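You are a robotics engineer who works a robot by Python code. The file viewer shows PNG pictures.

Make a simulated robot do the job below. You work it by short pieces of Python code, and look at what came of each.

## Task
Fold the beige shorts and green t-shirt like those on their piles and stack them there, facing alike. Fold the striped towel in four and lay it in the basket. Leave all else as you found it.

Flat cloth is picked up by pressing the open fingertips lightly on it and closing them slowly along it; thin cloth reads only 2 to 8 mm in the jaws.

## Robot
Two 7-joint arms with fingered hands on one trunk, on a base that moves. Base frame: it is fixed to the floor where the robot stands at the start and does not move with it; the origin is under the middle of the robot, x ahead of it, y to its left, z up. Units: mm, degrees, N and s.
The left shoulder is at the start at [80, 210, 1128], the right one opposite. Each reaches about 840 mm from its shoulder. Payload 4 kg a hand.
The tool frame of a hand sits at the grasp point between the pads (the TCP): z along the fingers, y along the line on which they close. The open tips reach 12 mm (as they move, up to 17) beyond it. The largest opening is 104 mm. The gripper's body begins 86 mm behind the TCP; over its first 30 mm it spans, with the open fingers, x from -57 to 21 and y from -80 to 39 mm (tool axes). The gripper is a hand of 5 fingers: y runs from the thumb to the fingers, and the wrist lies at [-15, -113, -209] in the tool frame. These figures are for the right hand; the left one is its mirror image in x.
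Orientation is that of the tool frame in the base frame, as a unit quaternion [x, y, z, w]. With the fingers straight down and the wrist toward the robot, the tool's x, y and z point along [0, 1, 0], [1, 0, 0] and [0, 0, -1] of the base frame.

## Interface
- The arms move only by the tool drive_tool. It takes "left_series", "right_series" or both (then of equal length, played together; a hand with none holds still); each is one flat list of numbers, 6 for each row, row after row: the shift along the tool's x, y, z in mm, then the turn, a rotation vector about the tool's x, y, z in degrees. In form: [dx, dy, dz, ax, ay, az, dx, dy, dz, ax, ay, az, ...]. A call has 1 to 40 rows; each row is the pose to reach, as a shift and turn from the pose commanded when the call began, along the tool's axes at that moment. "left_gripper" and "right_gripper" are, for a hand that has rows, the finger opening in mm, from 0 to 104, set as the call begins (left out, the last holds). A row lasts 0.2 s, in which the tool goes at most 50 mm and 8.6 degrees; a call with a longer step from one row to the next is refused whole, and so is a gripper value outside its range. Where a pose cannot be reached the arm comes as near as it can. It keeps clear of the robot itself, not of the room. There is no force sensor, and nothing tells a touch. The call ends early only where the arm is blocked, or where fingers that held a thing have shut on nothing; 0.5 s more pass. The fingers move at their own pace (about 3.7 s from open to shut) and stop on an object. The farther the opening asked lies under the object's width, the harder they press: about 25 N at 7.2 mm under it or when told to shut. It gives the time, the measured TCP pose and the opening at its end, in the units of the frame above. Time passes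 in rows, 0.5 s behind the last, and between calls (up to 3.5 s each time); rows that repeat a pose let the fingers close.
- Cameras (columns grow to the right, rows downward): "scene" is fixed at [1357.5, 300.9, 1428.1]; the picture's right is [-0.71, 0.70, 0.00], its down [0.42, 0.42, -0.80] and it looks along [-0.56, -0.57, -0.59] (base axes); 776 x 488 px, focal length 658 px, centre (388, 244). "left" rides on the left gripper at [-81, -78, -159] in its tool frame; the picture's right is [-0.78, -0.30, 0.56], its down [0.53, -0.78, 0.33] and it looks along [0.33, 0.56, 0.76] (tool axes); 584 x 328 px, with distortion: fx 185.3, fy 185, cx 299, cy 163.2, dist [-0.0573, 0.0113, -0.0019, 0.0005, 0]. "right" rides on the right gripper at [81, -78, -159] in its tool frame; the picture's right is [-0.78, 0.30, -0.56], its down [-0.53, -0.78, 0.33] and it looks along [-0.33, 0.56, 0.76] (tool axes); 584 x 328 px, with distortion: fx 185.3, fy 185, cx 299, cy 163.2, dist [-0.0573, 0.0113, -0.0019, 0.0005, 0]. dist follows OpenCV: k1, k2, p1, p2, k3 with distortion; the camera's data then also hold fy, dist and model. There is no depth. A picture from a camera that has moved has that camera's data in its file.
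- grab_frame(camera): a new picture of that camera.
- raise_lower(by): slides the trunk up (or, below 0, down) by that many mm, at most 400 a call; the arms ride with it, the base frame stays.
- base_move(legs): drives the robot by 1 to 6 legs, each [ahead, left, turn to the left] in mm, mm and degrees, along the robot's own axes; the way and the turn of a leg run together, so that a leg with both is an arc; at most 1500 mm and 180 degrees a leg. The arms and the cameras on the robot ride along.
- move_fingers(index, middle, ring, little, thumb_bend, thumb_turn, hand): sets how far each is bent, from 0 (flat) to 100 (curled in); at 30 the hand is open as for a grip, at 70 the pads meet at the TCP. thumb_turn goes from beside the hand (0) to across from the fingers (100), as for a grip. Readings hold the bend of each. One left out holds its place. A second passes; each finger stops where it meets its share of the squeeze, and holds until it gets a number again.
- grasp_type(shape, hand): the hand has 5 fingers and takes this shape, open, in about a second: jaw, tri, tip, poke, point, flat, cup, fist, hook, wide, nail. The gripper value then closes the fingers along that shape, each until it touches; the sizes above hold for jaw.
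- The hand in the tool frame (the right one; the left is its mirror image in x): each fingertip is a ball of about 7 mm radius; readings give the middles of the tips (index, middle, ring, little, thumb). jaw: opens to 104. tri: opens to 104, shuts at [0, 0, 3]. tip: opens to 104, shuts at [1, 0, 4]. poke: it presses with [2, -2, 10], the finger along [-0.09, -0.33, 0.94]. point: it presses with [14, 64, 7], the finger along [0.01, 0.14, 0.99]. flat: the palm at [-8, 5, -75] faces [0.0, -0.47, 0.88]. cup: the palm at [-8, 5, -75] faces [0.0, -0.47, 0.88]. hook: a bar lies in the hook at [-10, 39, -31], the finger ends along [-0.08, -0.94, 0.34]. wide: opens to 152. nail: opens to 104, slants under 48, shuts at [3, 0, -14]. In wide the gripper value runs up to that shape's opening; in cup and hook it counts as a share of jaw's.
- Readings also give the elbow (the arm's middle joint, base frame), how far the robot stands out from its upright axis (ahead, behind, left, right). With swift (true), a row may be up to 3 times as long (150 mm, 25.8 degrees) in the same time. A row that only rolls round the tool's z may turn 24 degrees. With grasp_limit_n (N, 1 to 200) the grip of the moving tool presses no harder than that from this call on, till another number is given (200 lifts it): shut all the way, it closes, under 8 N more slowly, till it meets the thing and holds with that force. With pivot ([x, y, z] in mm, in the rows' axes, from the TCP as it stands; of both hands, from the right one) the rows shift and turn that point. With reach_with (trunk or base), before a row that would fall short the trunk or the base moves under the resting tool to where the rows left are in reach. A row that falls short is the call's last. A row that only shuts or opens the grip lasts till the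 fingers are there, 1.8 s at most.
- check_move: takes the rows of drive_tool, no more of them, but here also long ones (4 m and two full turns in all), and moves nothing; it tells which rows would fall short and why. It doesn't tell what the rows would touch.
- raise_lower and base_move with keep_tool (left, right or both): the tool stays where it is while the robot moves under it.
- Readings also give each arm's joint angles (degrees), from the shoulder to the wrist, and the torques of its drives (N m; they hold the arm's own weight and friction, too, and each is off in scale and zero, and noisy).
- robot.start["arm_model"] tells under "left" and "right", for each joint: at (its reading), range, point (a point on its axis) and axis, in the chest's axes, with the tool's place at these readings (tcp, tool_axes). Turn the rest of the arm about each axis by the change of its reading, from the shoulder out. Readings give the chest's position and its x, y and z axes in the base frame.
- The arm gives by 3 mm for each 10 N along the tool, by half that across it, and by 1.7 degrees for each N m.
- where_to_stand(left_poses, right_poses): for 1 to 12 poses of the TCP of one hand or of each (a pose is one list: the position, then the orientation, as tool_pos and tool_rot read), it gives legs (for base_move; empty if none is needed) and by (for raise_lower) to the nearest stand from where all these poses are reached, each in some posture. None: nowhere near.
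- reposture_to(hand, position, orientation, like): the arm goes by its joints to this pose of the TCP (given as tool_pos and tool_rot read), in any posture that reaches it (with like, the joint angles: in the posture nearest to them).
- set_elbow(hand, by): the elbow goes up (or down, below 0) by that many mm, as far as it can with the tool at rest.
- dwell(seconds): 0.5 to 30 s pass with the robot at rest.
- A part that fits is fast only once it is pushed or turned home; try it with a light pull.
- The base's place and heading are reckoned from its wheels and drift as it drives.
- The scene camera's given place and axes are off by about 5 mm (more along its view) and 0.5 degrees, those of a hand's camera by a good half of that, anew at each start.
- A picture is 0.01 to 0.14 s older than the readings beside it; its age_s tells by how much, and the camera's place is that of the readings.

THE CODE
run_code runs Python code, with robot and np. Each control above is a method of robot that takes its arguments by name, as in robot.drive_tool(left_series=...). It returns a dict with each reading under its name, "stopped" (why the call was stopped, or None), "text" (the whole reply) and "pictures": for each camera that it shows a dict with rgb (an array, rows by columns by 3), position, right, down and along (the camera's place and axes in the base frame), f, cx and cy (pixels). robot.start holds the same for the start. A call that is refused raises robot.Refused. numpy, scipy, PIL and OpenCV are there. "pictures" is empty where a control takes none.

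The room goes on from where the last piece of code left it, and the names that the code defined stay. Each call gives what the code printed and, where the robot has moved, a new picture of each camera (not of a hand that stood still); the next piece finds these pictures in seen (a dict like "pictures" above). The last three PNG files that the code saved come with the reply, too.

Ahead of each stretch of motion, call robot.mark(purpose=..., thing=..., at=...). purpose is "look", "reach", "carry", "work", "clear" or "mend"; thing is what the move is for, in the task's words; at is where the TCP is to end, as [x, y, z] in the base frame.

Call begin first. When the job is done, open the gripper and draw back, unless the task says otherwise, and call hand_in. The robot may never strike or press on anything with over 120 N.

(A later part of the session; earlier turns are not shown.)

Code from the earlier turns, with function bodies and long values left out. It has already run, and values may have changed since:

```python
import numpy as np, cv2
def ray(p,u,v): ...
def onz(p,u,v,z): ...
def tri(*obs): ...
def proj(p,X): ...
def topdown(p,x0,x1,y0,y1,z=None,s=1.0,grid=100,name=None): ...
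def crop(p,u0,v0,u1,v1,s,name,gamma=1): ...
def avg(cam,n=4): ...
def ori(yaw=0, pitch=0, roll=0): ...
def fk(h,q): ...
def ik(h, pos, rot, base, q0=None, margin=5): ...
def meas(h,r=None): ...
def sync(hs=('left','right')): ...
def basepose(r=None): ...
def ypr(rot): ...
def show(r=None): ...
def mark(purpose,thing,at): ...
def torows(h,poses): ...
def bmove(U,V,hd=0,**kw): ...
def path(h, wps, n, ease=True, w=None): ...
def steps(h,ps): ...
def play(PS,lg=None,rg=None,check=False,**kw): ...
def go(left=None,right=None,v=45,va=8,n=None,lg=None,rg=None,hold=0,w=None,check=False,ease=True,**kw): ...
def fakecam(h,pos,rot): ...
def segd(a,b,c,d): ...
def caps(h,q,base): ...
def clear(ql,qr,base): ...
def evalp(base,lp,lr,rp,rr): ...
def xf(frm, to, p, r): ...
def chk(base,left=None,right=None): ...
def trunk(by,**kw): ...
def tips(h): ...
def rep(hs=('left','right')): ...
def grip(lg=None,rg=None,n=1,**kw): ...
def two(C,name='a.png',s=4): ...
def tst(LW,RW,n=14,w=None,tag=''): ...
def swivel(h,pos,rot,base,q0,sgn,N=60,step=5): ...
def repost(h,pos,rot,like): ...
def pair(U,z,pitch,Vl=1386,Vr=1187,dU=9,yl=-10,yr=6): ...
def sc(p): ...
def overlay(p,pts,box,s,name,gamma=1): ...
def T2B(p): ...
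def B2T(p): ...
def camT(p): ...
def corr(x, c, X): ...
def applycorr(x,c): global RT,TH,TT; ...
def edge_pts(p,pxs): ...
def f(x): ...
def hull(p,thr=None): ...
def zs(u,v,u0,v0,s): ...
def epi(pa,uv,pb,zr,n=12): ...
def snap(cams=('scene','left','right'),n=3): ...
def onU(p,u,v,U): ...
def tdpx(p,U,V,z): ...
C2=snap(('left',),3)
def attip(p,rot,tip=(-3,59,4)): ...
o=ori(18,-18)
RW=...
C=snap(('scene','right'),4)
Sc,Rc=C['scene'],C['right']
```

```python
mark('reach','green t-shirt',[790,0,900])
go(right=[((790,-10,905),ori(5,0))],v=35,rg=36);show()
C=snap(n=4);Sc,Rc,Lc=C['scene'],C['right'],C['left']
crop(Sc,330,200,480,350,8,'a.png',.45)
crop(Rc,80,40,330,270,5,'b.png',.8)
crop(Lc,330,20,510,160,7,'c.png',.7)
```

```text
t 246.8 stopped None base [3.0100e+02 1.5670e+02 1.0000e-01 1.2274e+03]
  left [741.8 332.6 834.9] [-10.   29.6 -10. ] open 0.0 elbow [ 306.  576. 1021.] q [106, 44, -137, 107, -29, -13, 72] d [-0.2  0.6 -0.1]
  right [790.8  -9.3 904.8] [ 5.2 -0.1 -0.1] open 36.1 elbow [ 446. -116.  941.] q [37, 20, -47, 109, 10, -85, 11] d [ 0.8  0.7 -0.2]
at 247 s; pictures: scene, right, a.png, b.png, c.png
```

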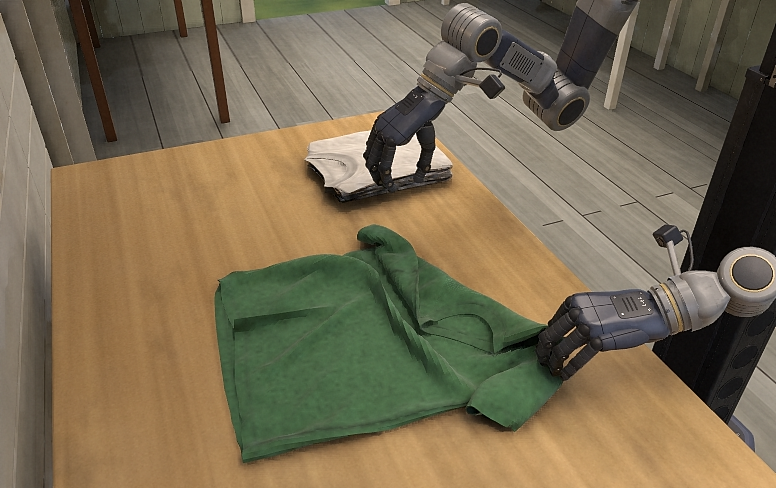

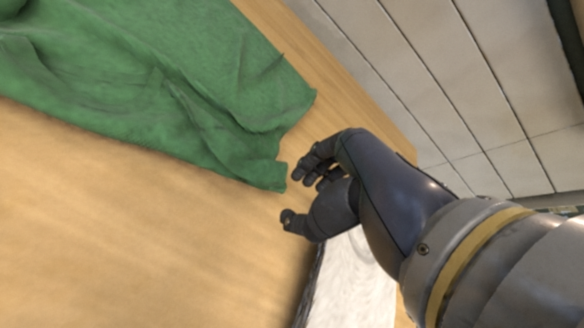

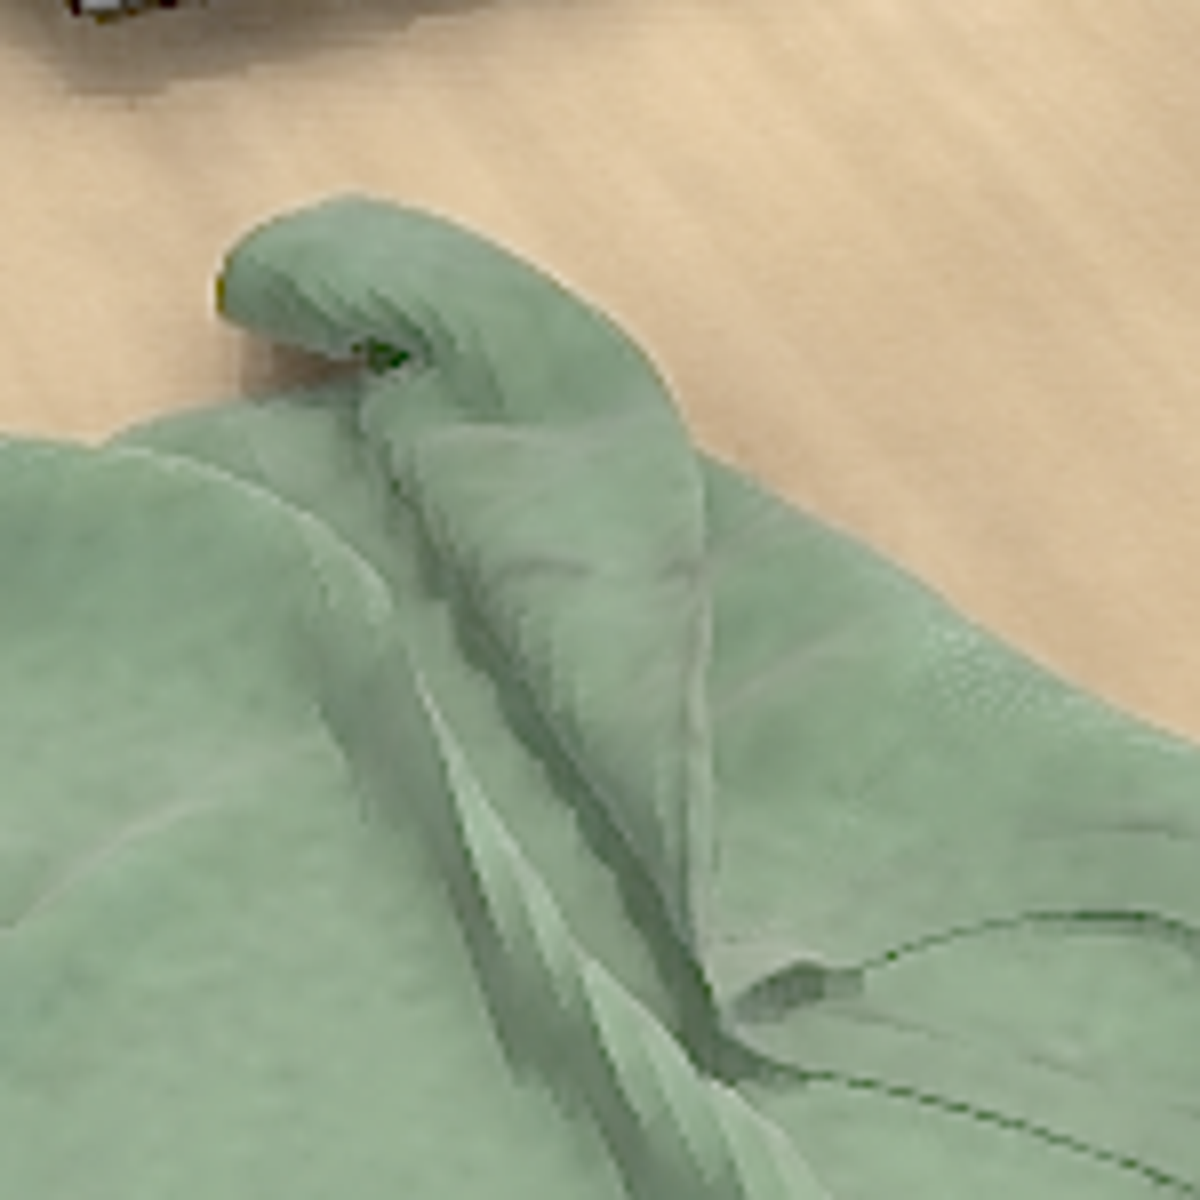

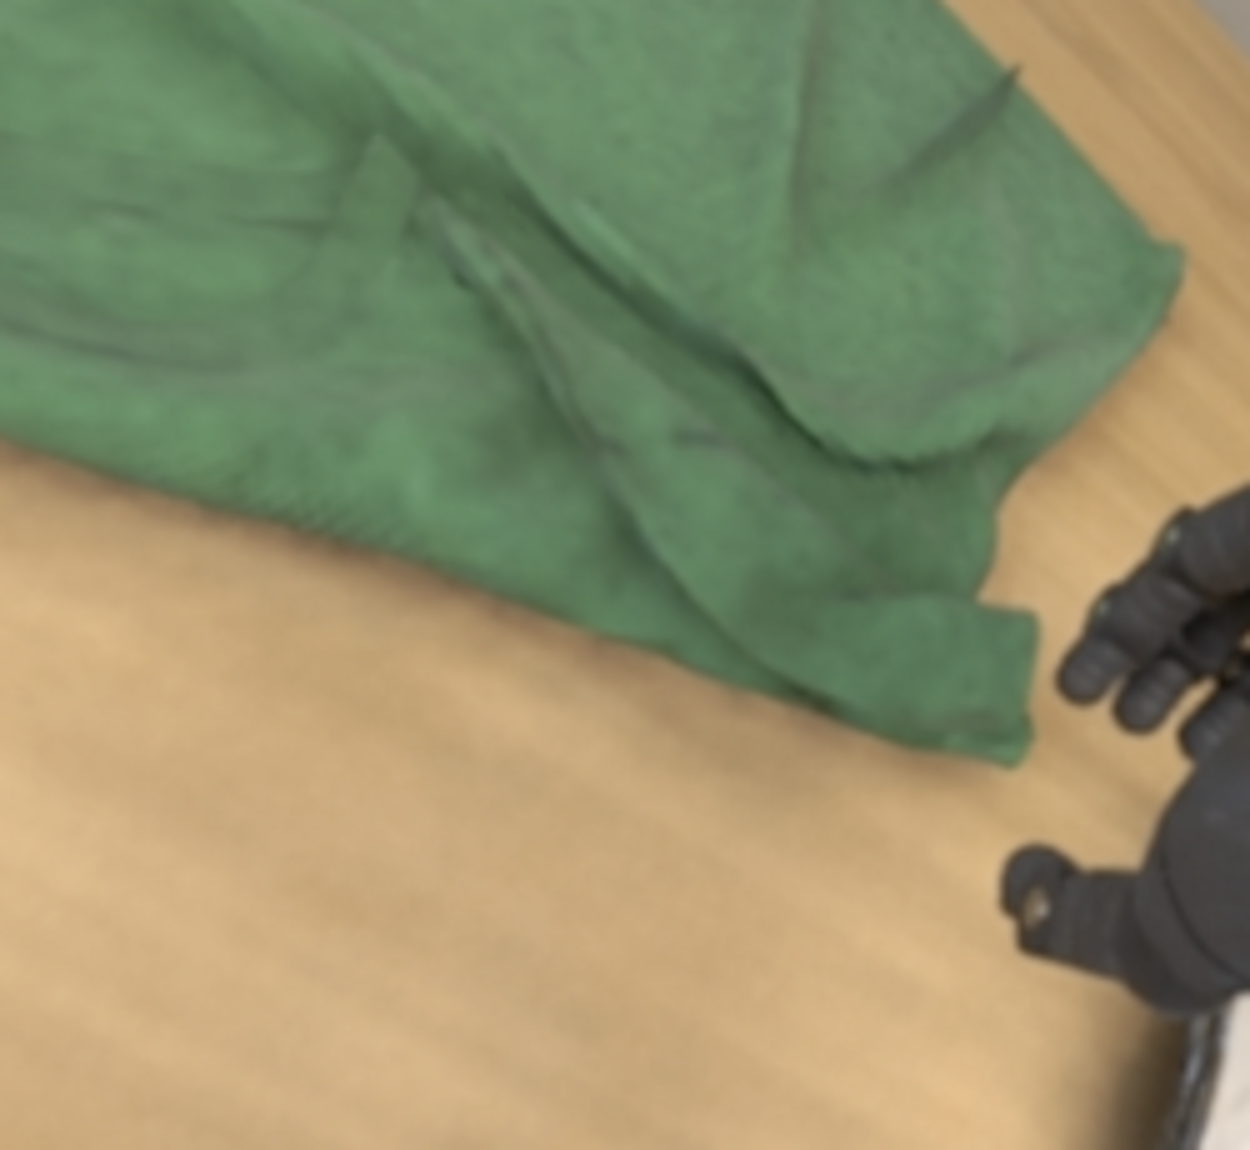

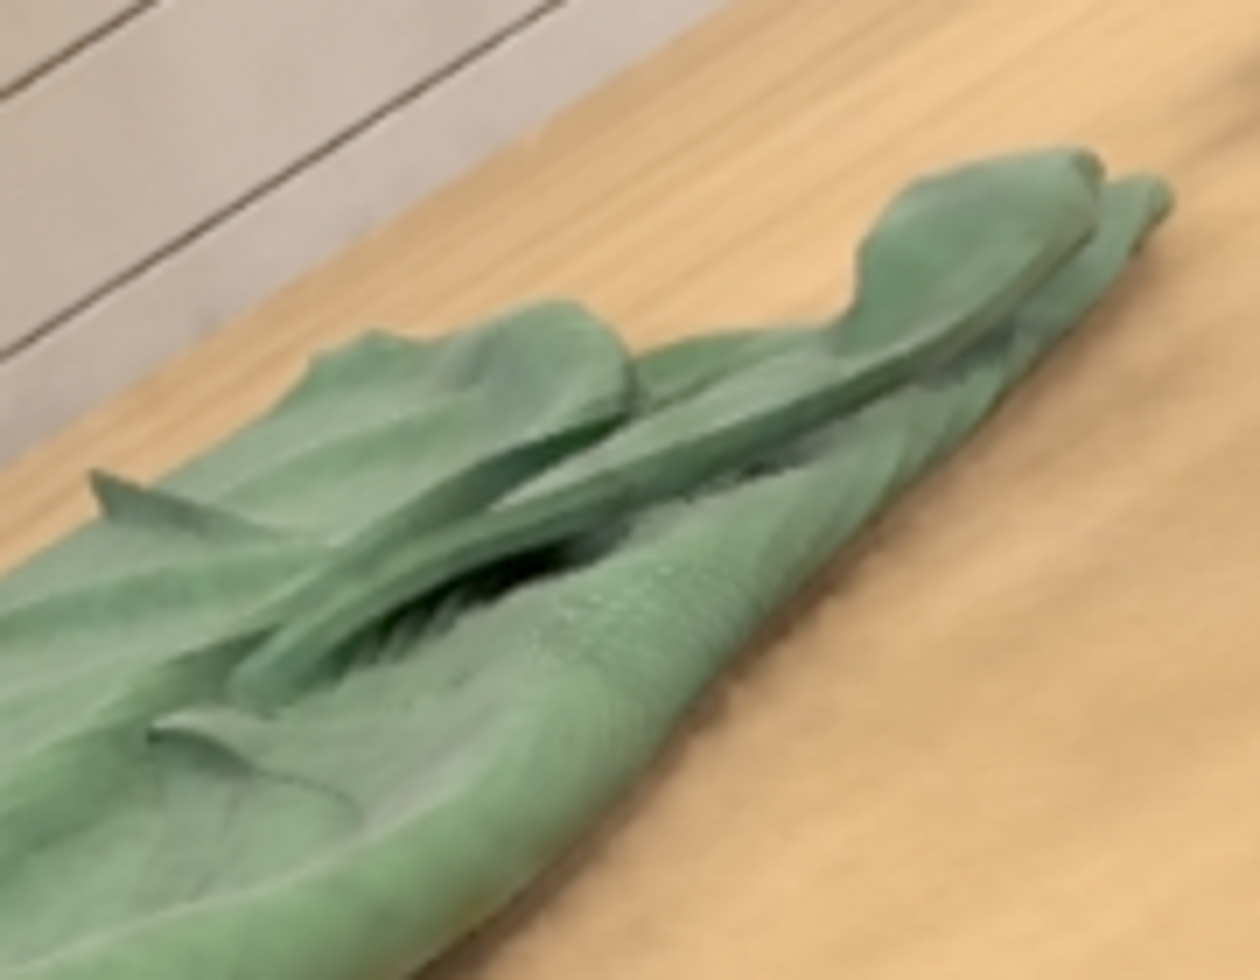

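```python
sz=lambda u,v:zs(u,v,330,200,8);rz=lambda u,v:zs(u,v,80,40,5);lz=lambda u,v:zs(u,v,330,20,7)
print('shoulder',tri((Sc,*sz(702,570)),(Rc,*rz(603,450)),(Lc,*lz(625,495))))
print('seam at 2nd fold',tri((Sc,*sz(510,572)),(Rc,*rz(725,440))))
print('end far',tri((Sc,*sz(222,290)),(Rc,*rz(1035,615)),(Lc,*lz(900,185))))
def curve(pa,A,pb,B):
    # match points A (in pa) to polyline B (in pb) by the least ray gap
    B=np.array(B,float);t=np.linspace(0,len(B)-1,120);BB=np.c_[np.interp(t,range(len(B)),B[:,0]),np.interp(t,range(len(B)),B[:,1])]
    out=[]
    for a in A:
        rs=[tri((pa,*a),(pb,*b_)) for b_ in BB];i=int(np.argmin([r[1][0] for r in rs]));out.append(rs[i][0]);print(np.round(a),rs[i][0].round(),round(rs[i][1][0],1))
    return out
Re=[rz(*p) for p in[(440,205),(530,330),(603,450),(650,545),(720,630),(810,700),(930,745),(1025,735)]]
e=curve(Lc,[lz(*p) for p in[(450,545),(625,490),(780,410),(900,360),(1000,300),(1090,220)]],Rc,Re)
Rf=[rz(*p) for p in[(0,440),(300,520),(600,630),(800,700),(1015,768)]]
e=curve(Sc,[sz(*p) for p in[(1100,700),(900,570),(750,480)]],Rc,Rf)
```

```text
shoulder (array([824.36354242, 117.21285891, 829.08540108]), [2.740273751872371, 3.9230168015876505, 4.649896772769083])
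seam at 2nd fold (array([854.36123004,  99.79386011, 828.07090859]), [0.6421077811416822, 0.6421077811418148])
end far (array([870.55196705,  -4.89577042, 829.56728263]), [2.7974955727777946, 2.2378863315253534, 4.424466336542321])
[394.  97.] [839. 145. 829.] 0.1
[419.  90.] [826. 113. 824.] 0.2
[441.  78.] [813.  88. 827.] 0.3
[458.  71.] [808.  64. 824.] 0.1
[472.  62.] [807.  41. 823.] 0.2
[485.  51.] [817.   6. 822.] 0.0
[467. 287.] [768. 165. 821.] 0.2
[442. 271.] [784. 117. 820.] 0.2
[423. 260.] [797.  78. 817.] 0.3
at 247 s; pictures: none, as the robot has not moved
```

```python
mark('work','green t-shirt',[880,260,1250])
LW=[((790,320,940),ori(-10,30,-10)),((850,280,1100),ori(-10,35,-10)),((880,260,1250),ori(-10,40,-10))]
RW=[((790,-40,940),ori(5,0,20)),((800,-70,980),ori(8,5,45)),((810,-90,1000),ori(10,5,65))]
if tst(LW,RW,16,[1,1,1]): go(left=LW,right=RW,n=16,w=[1,1,1],rg=56);show()
C=snap(n=2);Sc,Rc,Lc=C['scene'],C['right'],C['left']
crop(Sc,200,0,600,420,3.2,'a.png',.5)
crop(Rc,0,0,330,328,4,'b.png',.7)
```

```text
every row is in reach
t 250.6 stopped None base [3.0100e+02 1.5670e+02 1.0000e-01 1.2273e+03]
  left [ 880.3  260.  1250.2] [ -9.9  39.8 -10.1] open 0.0 elbow [ 550.  615. 1269.] q [52, 99, -72, 110, 45, -51, 68] d [ 0.3 -0.   0.2]
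  right [810.4 -89.3 999.6] [ 9.9  4.9 64.9] open 55.2 elbow [ 476. -165.  966.] q [48, 33, -19, 74, 84, -93, -4] d [ 0.4  0.7 -0.4]
at 254 s; pictures: scene, right, left, a.png, b.png
```

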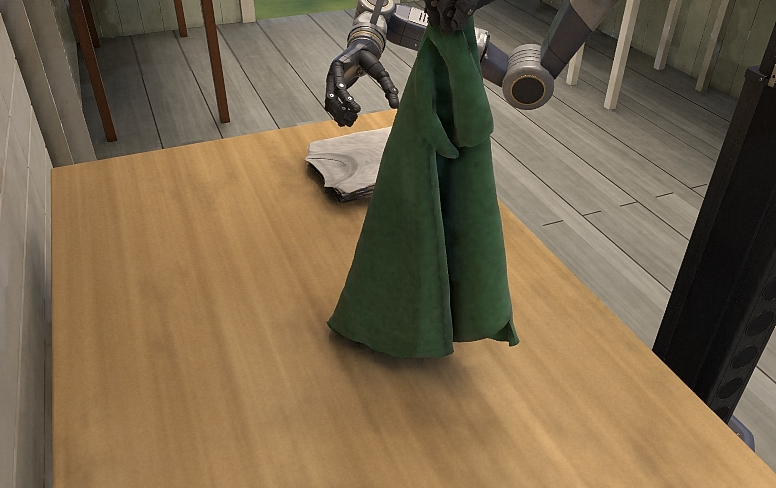

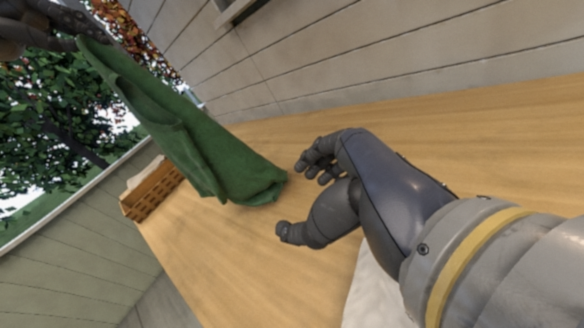

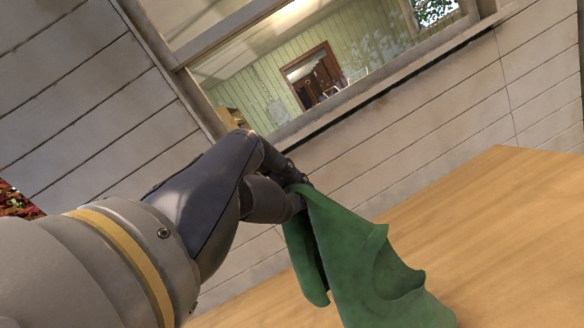

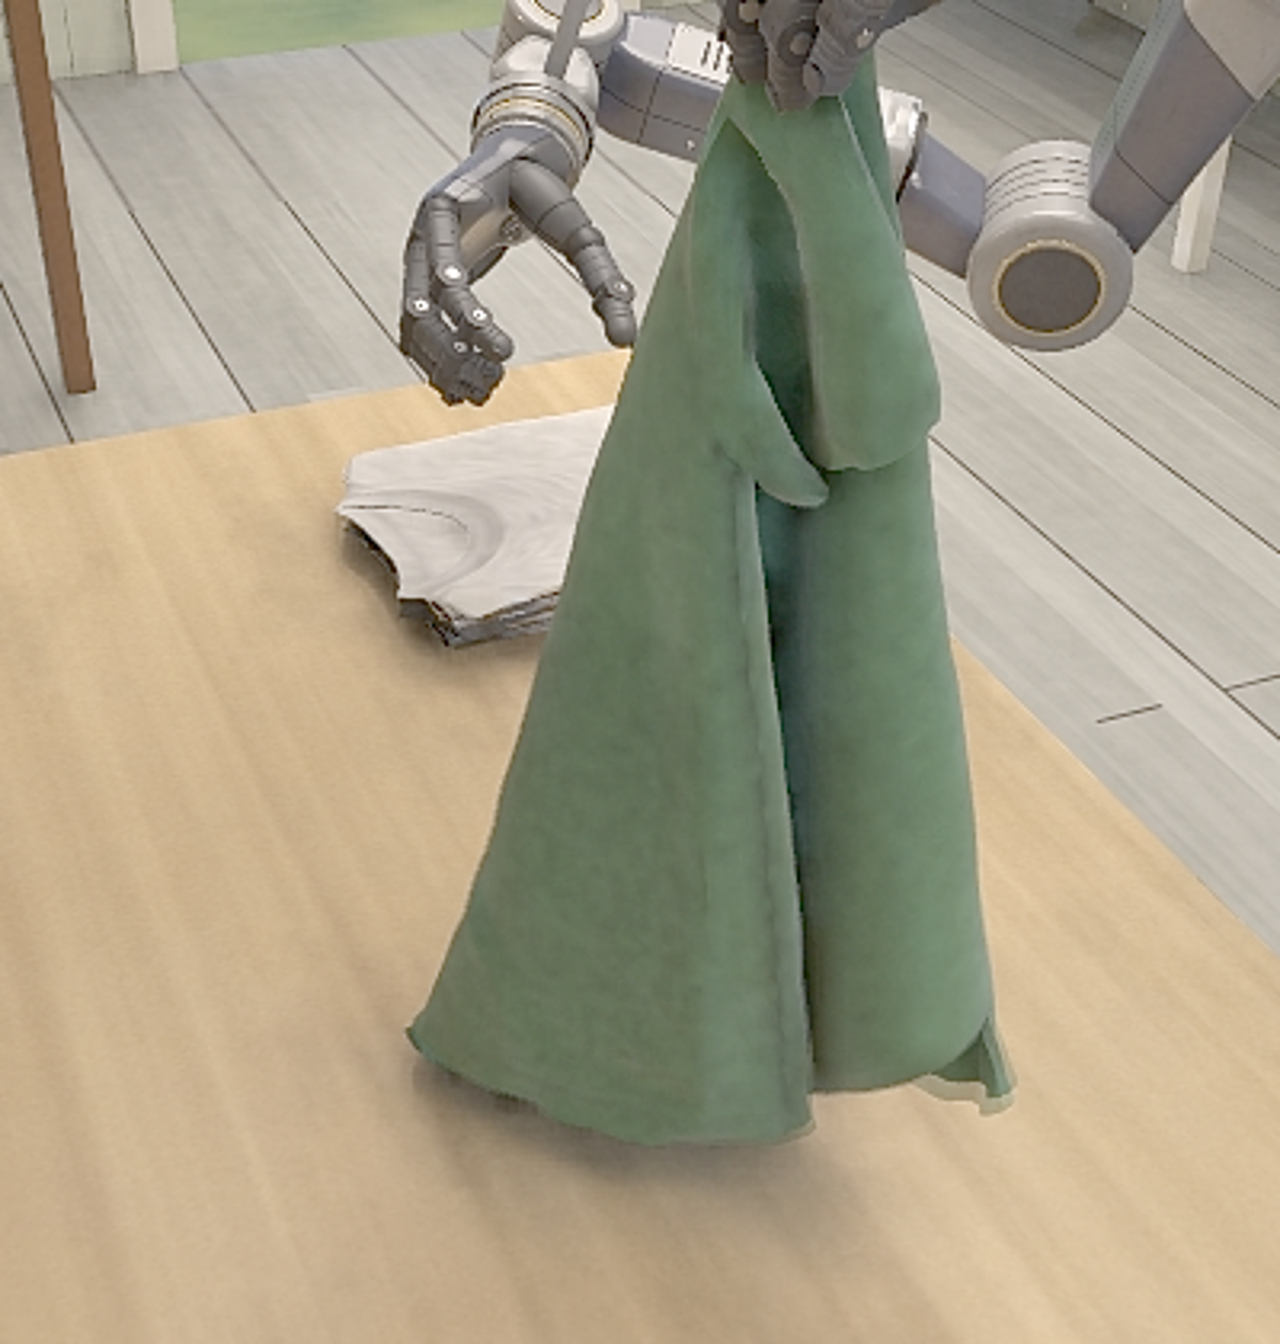

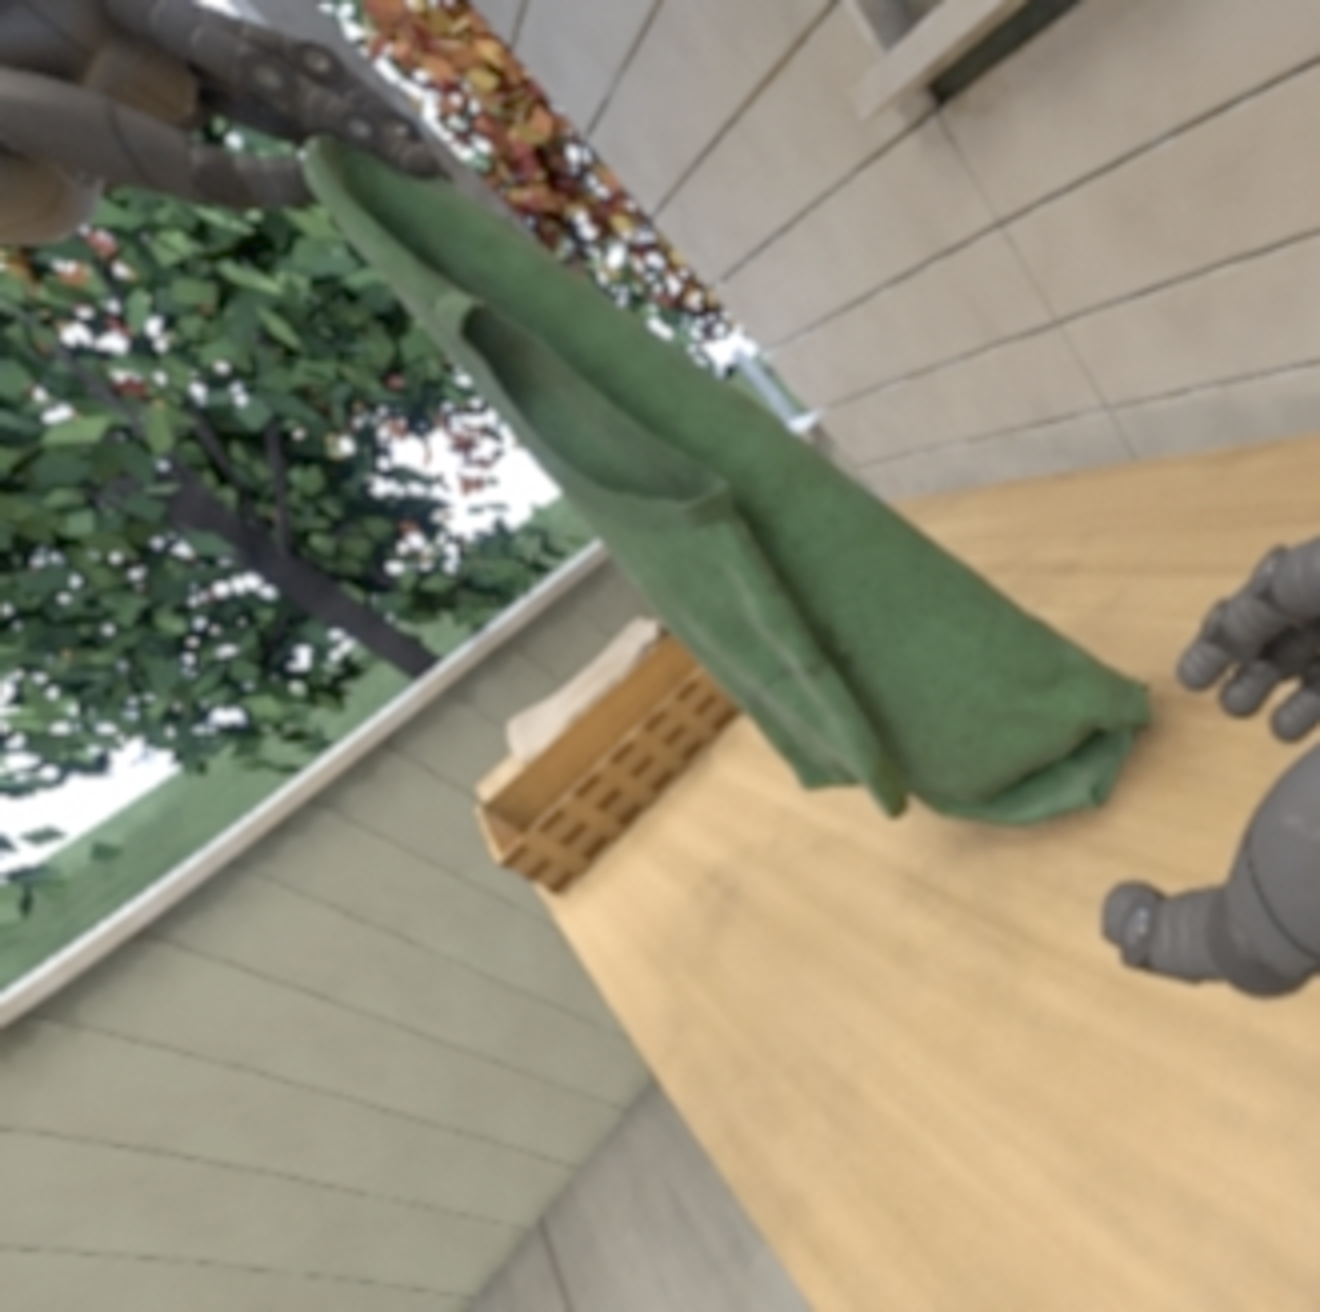

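```python
R_a=Rc
print('collar low',tri((Rc,*zs(725,485,0,0,4)),(Lc,425,272)));print('collar up',tri((Rc,*zs(465,297,0,0,4)),(Lc,388,225)))
x,e=tri((Rc,*zs(826,672,0,0,4)),(Lc,452,311));print(x,e)
crop(Lc,350,200,490,328,8,'c.png',.7)
mark('reach','green t-shirt',x)
RW=[((x[0],x[1]-85,x[2]+15),ori(5,3,70))]
if tst(None,RW,8): go(right=RW,v=35);show()
C=snap(n=2);Sc,Rc,Lc=C['scene'],C['right'],C['left']
crop(Rc,120,40,380,300,5,'b.png',.7)
```

```text
collar low (array([ 863.22592042,  182.51036297, 1089.54052687]), [1.9270027766248525, 1.9270027766248958])
collar up (array([ 845.00635965,  201.72180715, 1198.69804537]), [2.2483245138962533, 2.248324513896133])
[ 844.13039394  174.7160782  1000.61983336] [12.46045155990643, 12.460451559906465]
 every row is in reach
t 255.4 stopped None base [3.0100e+02 1.5670e+02 1.0000e-01 1.2273e+03]
  left [ 880.4  260.7 1250. ] [-10.   39.8 -10. ] open 0.0 elbow [ 550.  615. 1269.] q [52, 99, -72, 110, 45, -50, 68] d [0.4 0.7 0. ]
  right [ 844.5   91.4 1015.8] [ 4.9  3.  70.2] open 55.2 elbow [ 469. -107.  946.] q [29, 24, -24, 88, 75, -67, 14] d [0.4 1.7 0.2]
at 255 s; pictures: scene, right, c.png, b.png
```

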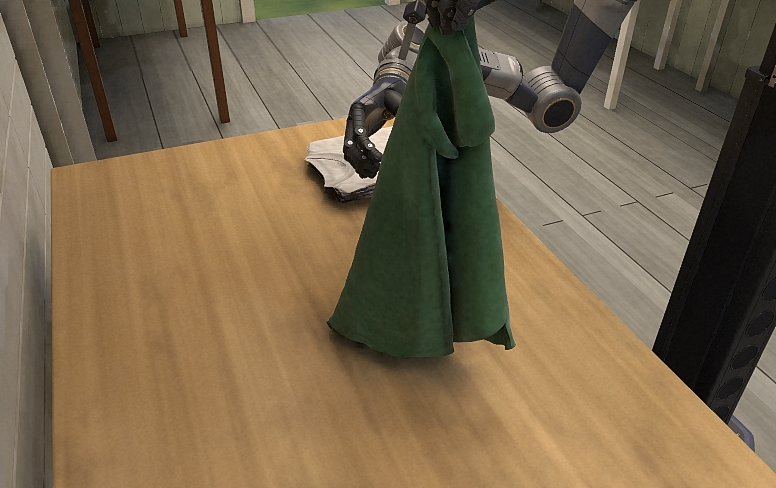

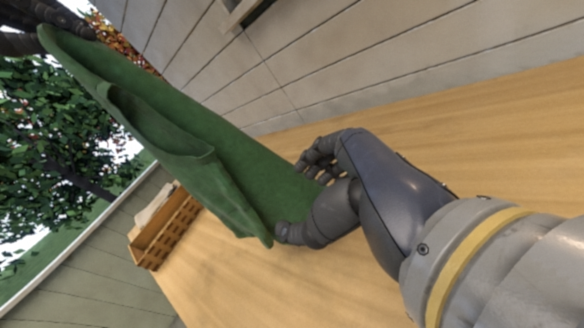

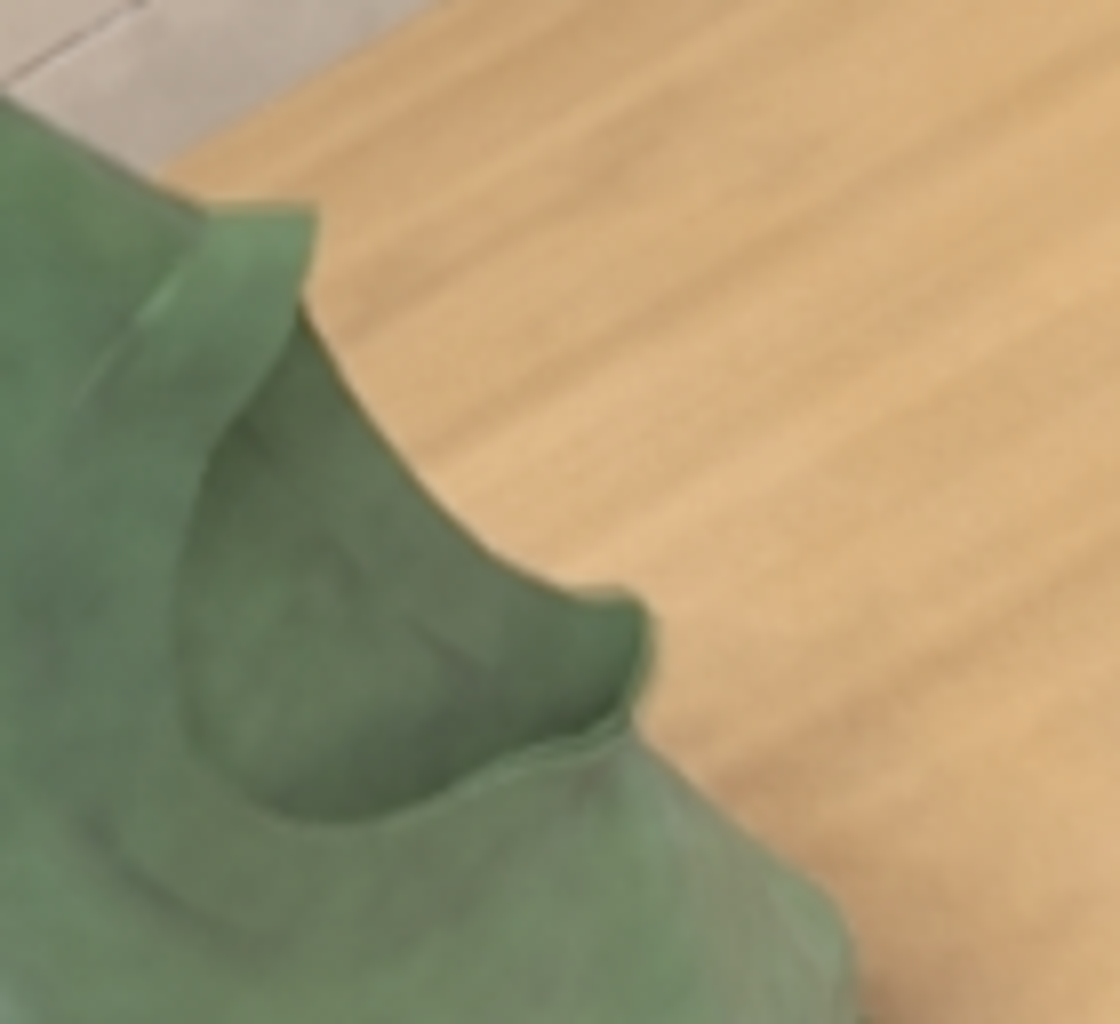

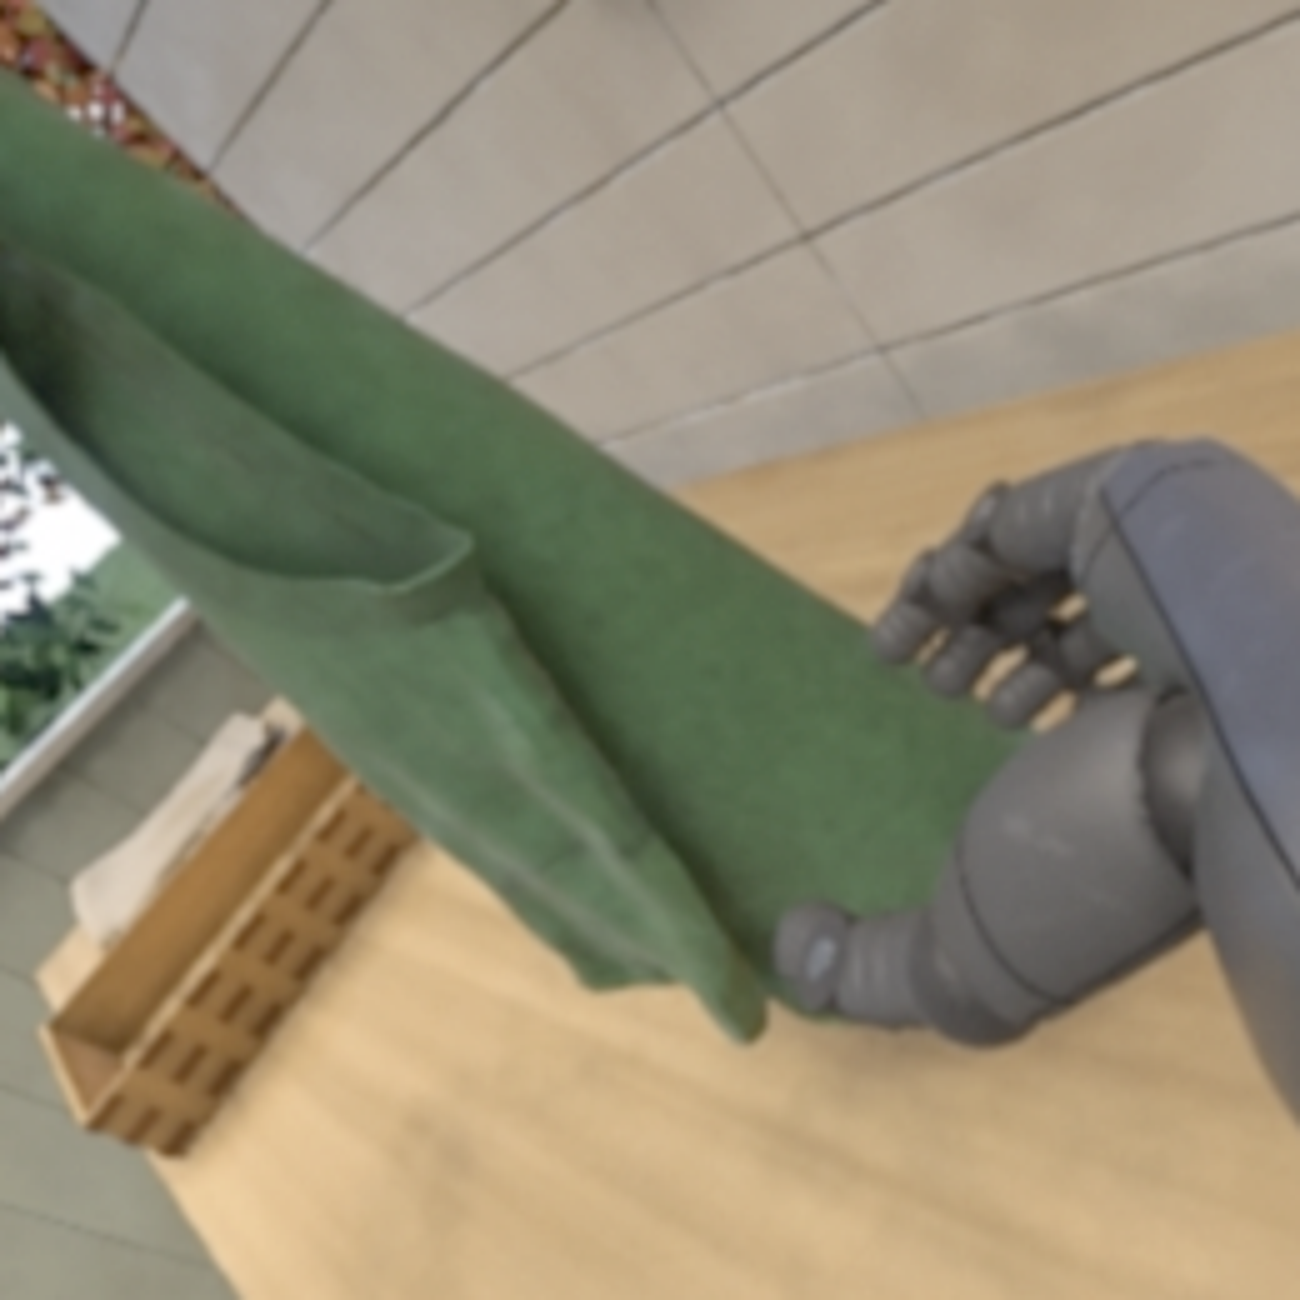

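```python
az=lambda u,v:zs(u,v,0,0,4);bz=lambda u,v:zs(u,v,120,40,5)
for n,a,b_ in[('collar',(725,485),(470,540)),('seam edge',(826,668),(655,830)),('seam ridge',(795,692),(605,860)),('seam in',(765,692),(545,865)),('tip',(897,815),(748,1040)),('underarm corner',(805,785),(595,988))]:
    x,e=tri((R_a,*az(*a)),(Rc,*bz(*b_)));print(n,x.round(),np.round(e,1),np.round(proj(Lc,x)))
print('collar3',tri((Rc,*bz(470,540)),(Lc,*zs(645,600,350,200,8))))
e=curve(Lc,[zs(*p,350,200,8) for p in[(700,790),(780,860),(845,920),(855,1000)]],Rc,[bz(*p) for p in[(490,590),(570,710),(655,830),(710,910),(765,1000)]])
e=curve(Lc,[zs(*p,350,200,8) for p in[(700,790),(780,860),(845,920),(855,1000)]],Rc,[bz(*p) for p in[(450,630),(520,770),(605,860),(660,930),(735,1030)]])
```

```text
collar [ 865.  187. 1089.] [1.7 1.7] [420. 271.]
seam edge [842. 208. 985.] [0.2 0.2] [443. 343.]
seam ridge [829. 231. 980.] [2.9 2.9] [436. 367.]
seam in [822. 256. 984.] [2.6 2.6] [422. 382.]
tip [815. 262. 860.] [0.6 0.6] [452. 437.]
underarm corner [804. 322. 898.] [3.3 3.3] [410. 464.]
collar3 (array([ 858.77471398,  180.62426058, 1088.64082688]), [2.184951364369037, 2.1849513643690583])
[437. 298.] [ 851.  187. 1054.] 0.2
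[447. 307.] [ 845.  183. 1040.] 0.2
[455. 314.] [ 841.  179. 1028.] 0.2
[456. 324.] [ 839.  183. 1013.] 0.1
[437. 298.] [ 842.  191. 1071.] 0.1
[447. 307.] [ 835.  187. 1060.] 0.1
[455. 314.] [ 830.  184. 1052.] 0.1
[456. 324.] [ 827.  188. 1040.] 0.1
at 255 s; pictures: none, as the robot has not moved
```

```python
go(right=[((848,170,995),ori(15,0,70))],v=25,rg=46)
C=snap(('right',),2);Rc2=C['right'];overlay(Rc2,[(842,205,985),(829,231,980)],(170,80,380,290),5,'a.png',.7)
```

```text
at 257 s; pictures: scene, right, a.png
```

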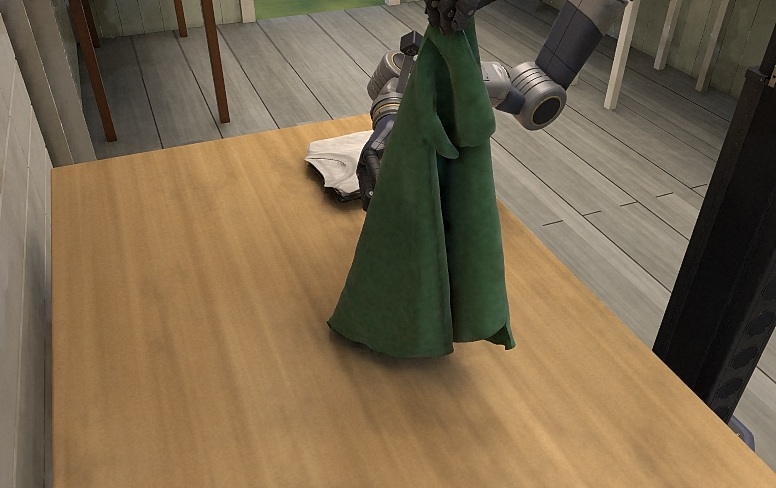

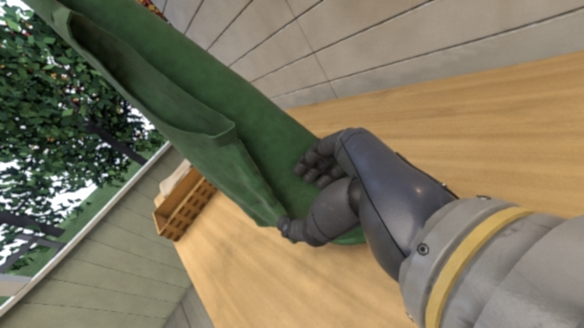

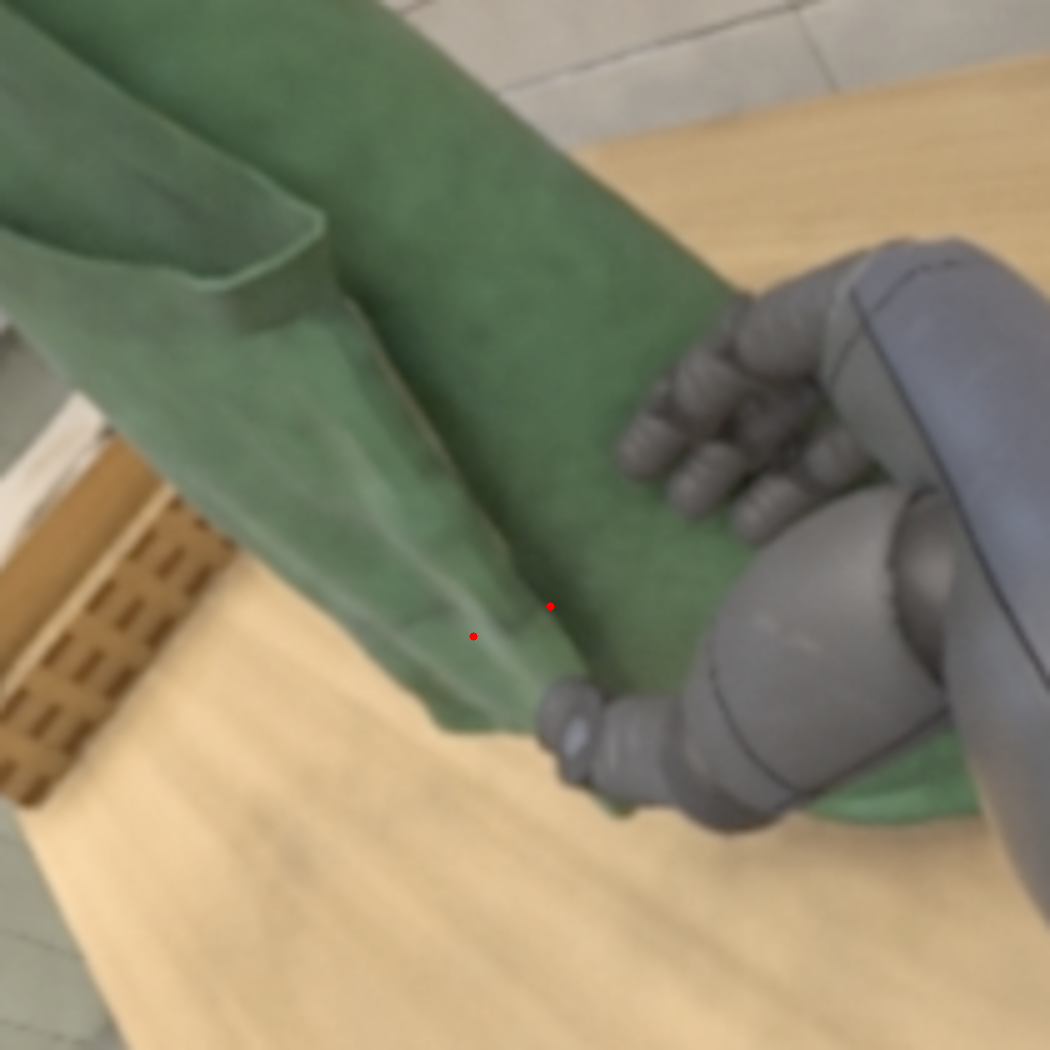

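```python
x,e=tri((R_a,*az(826,668)),(Rc,*bz(655,830)),(Rc2,*zs(537,605,170,80,5)));print(x,e)
go(right=[((x[0]-7,x[1]+17,x[2]+1),ori(18,0,70))],v=20)
grip(rg=0,n=2);rep(['right'])
C=snap(('right',),2);crop(C['right'],170,80,380,290,5,'a.png',.7)
mark('work','green t-shirt',[880,15,1290])
LW=[((880,275,1255),ori(-10,40,-10)),((880,300,1275),ori(-10,40,-10)),((880,312,1290),ori(-10,40,-10))]
RW=[((845,110,1035),ori(15,10,55)),((865,40,1160),ori(12,28,30)),((880,22,1290),ori(10,40,10))]
if tst(LW,RW,18,[1,1,1]): go(left=LW,right=RW,n=18,w=[1,1,1]);show()
C=snap(n=2);Sc,Rc,Lc=C['scene'],C['right'],C['left']
crop(Sc,200,0,600,420,3.2,'b.png',.5)
```

```text
[842.05182555 208.78555484 985.04821019] [0.3269693558463665, 0.7949290213092135, 1.1204468721745926]
right cmd z 986.0 d [0.5 1.7 0.5] open 0.0 tipz [983.8 969.3 952.4 943.9 979. ] bend [69.0, 71.0, 72.0, 72.0, 70.0, 100.0] tq [0.52, 11.05, 1.28, 6.34, 0.89, 0.45, -0.22]
 every row is in reach
t 266.1 stopped None base [3.0100e+02 1.5670e+02 1.0000e-01 1.2275e+03]
  left [ 880.9  312.8 1290. ] [ -9.9  39.8 -10.1] open 0.0 elbow [ 515.  635. 1271.] q [60, 100, -64, 106, 60, -48, 53] d [0.9 0.8 0. ]
  right [ 880.8   23.3 1290.3] [10.  40.2 10. ] open 0.0 elbow [ 617. -193. 1107.] q [29, 70, -30, 107, 38, -81, 26] d [0.8 1.3 0.3]
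at 270 s; pictures: scene, right, left, a.png, b.png
```

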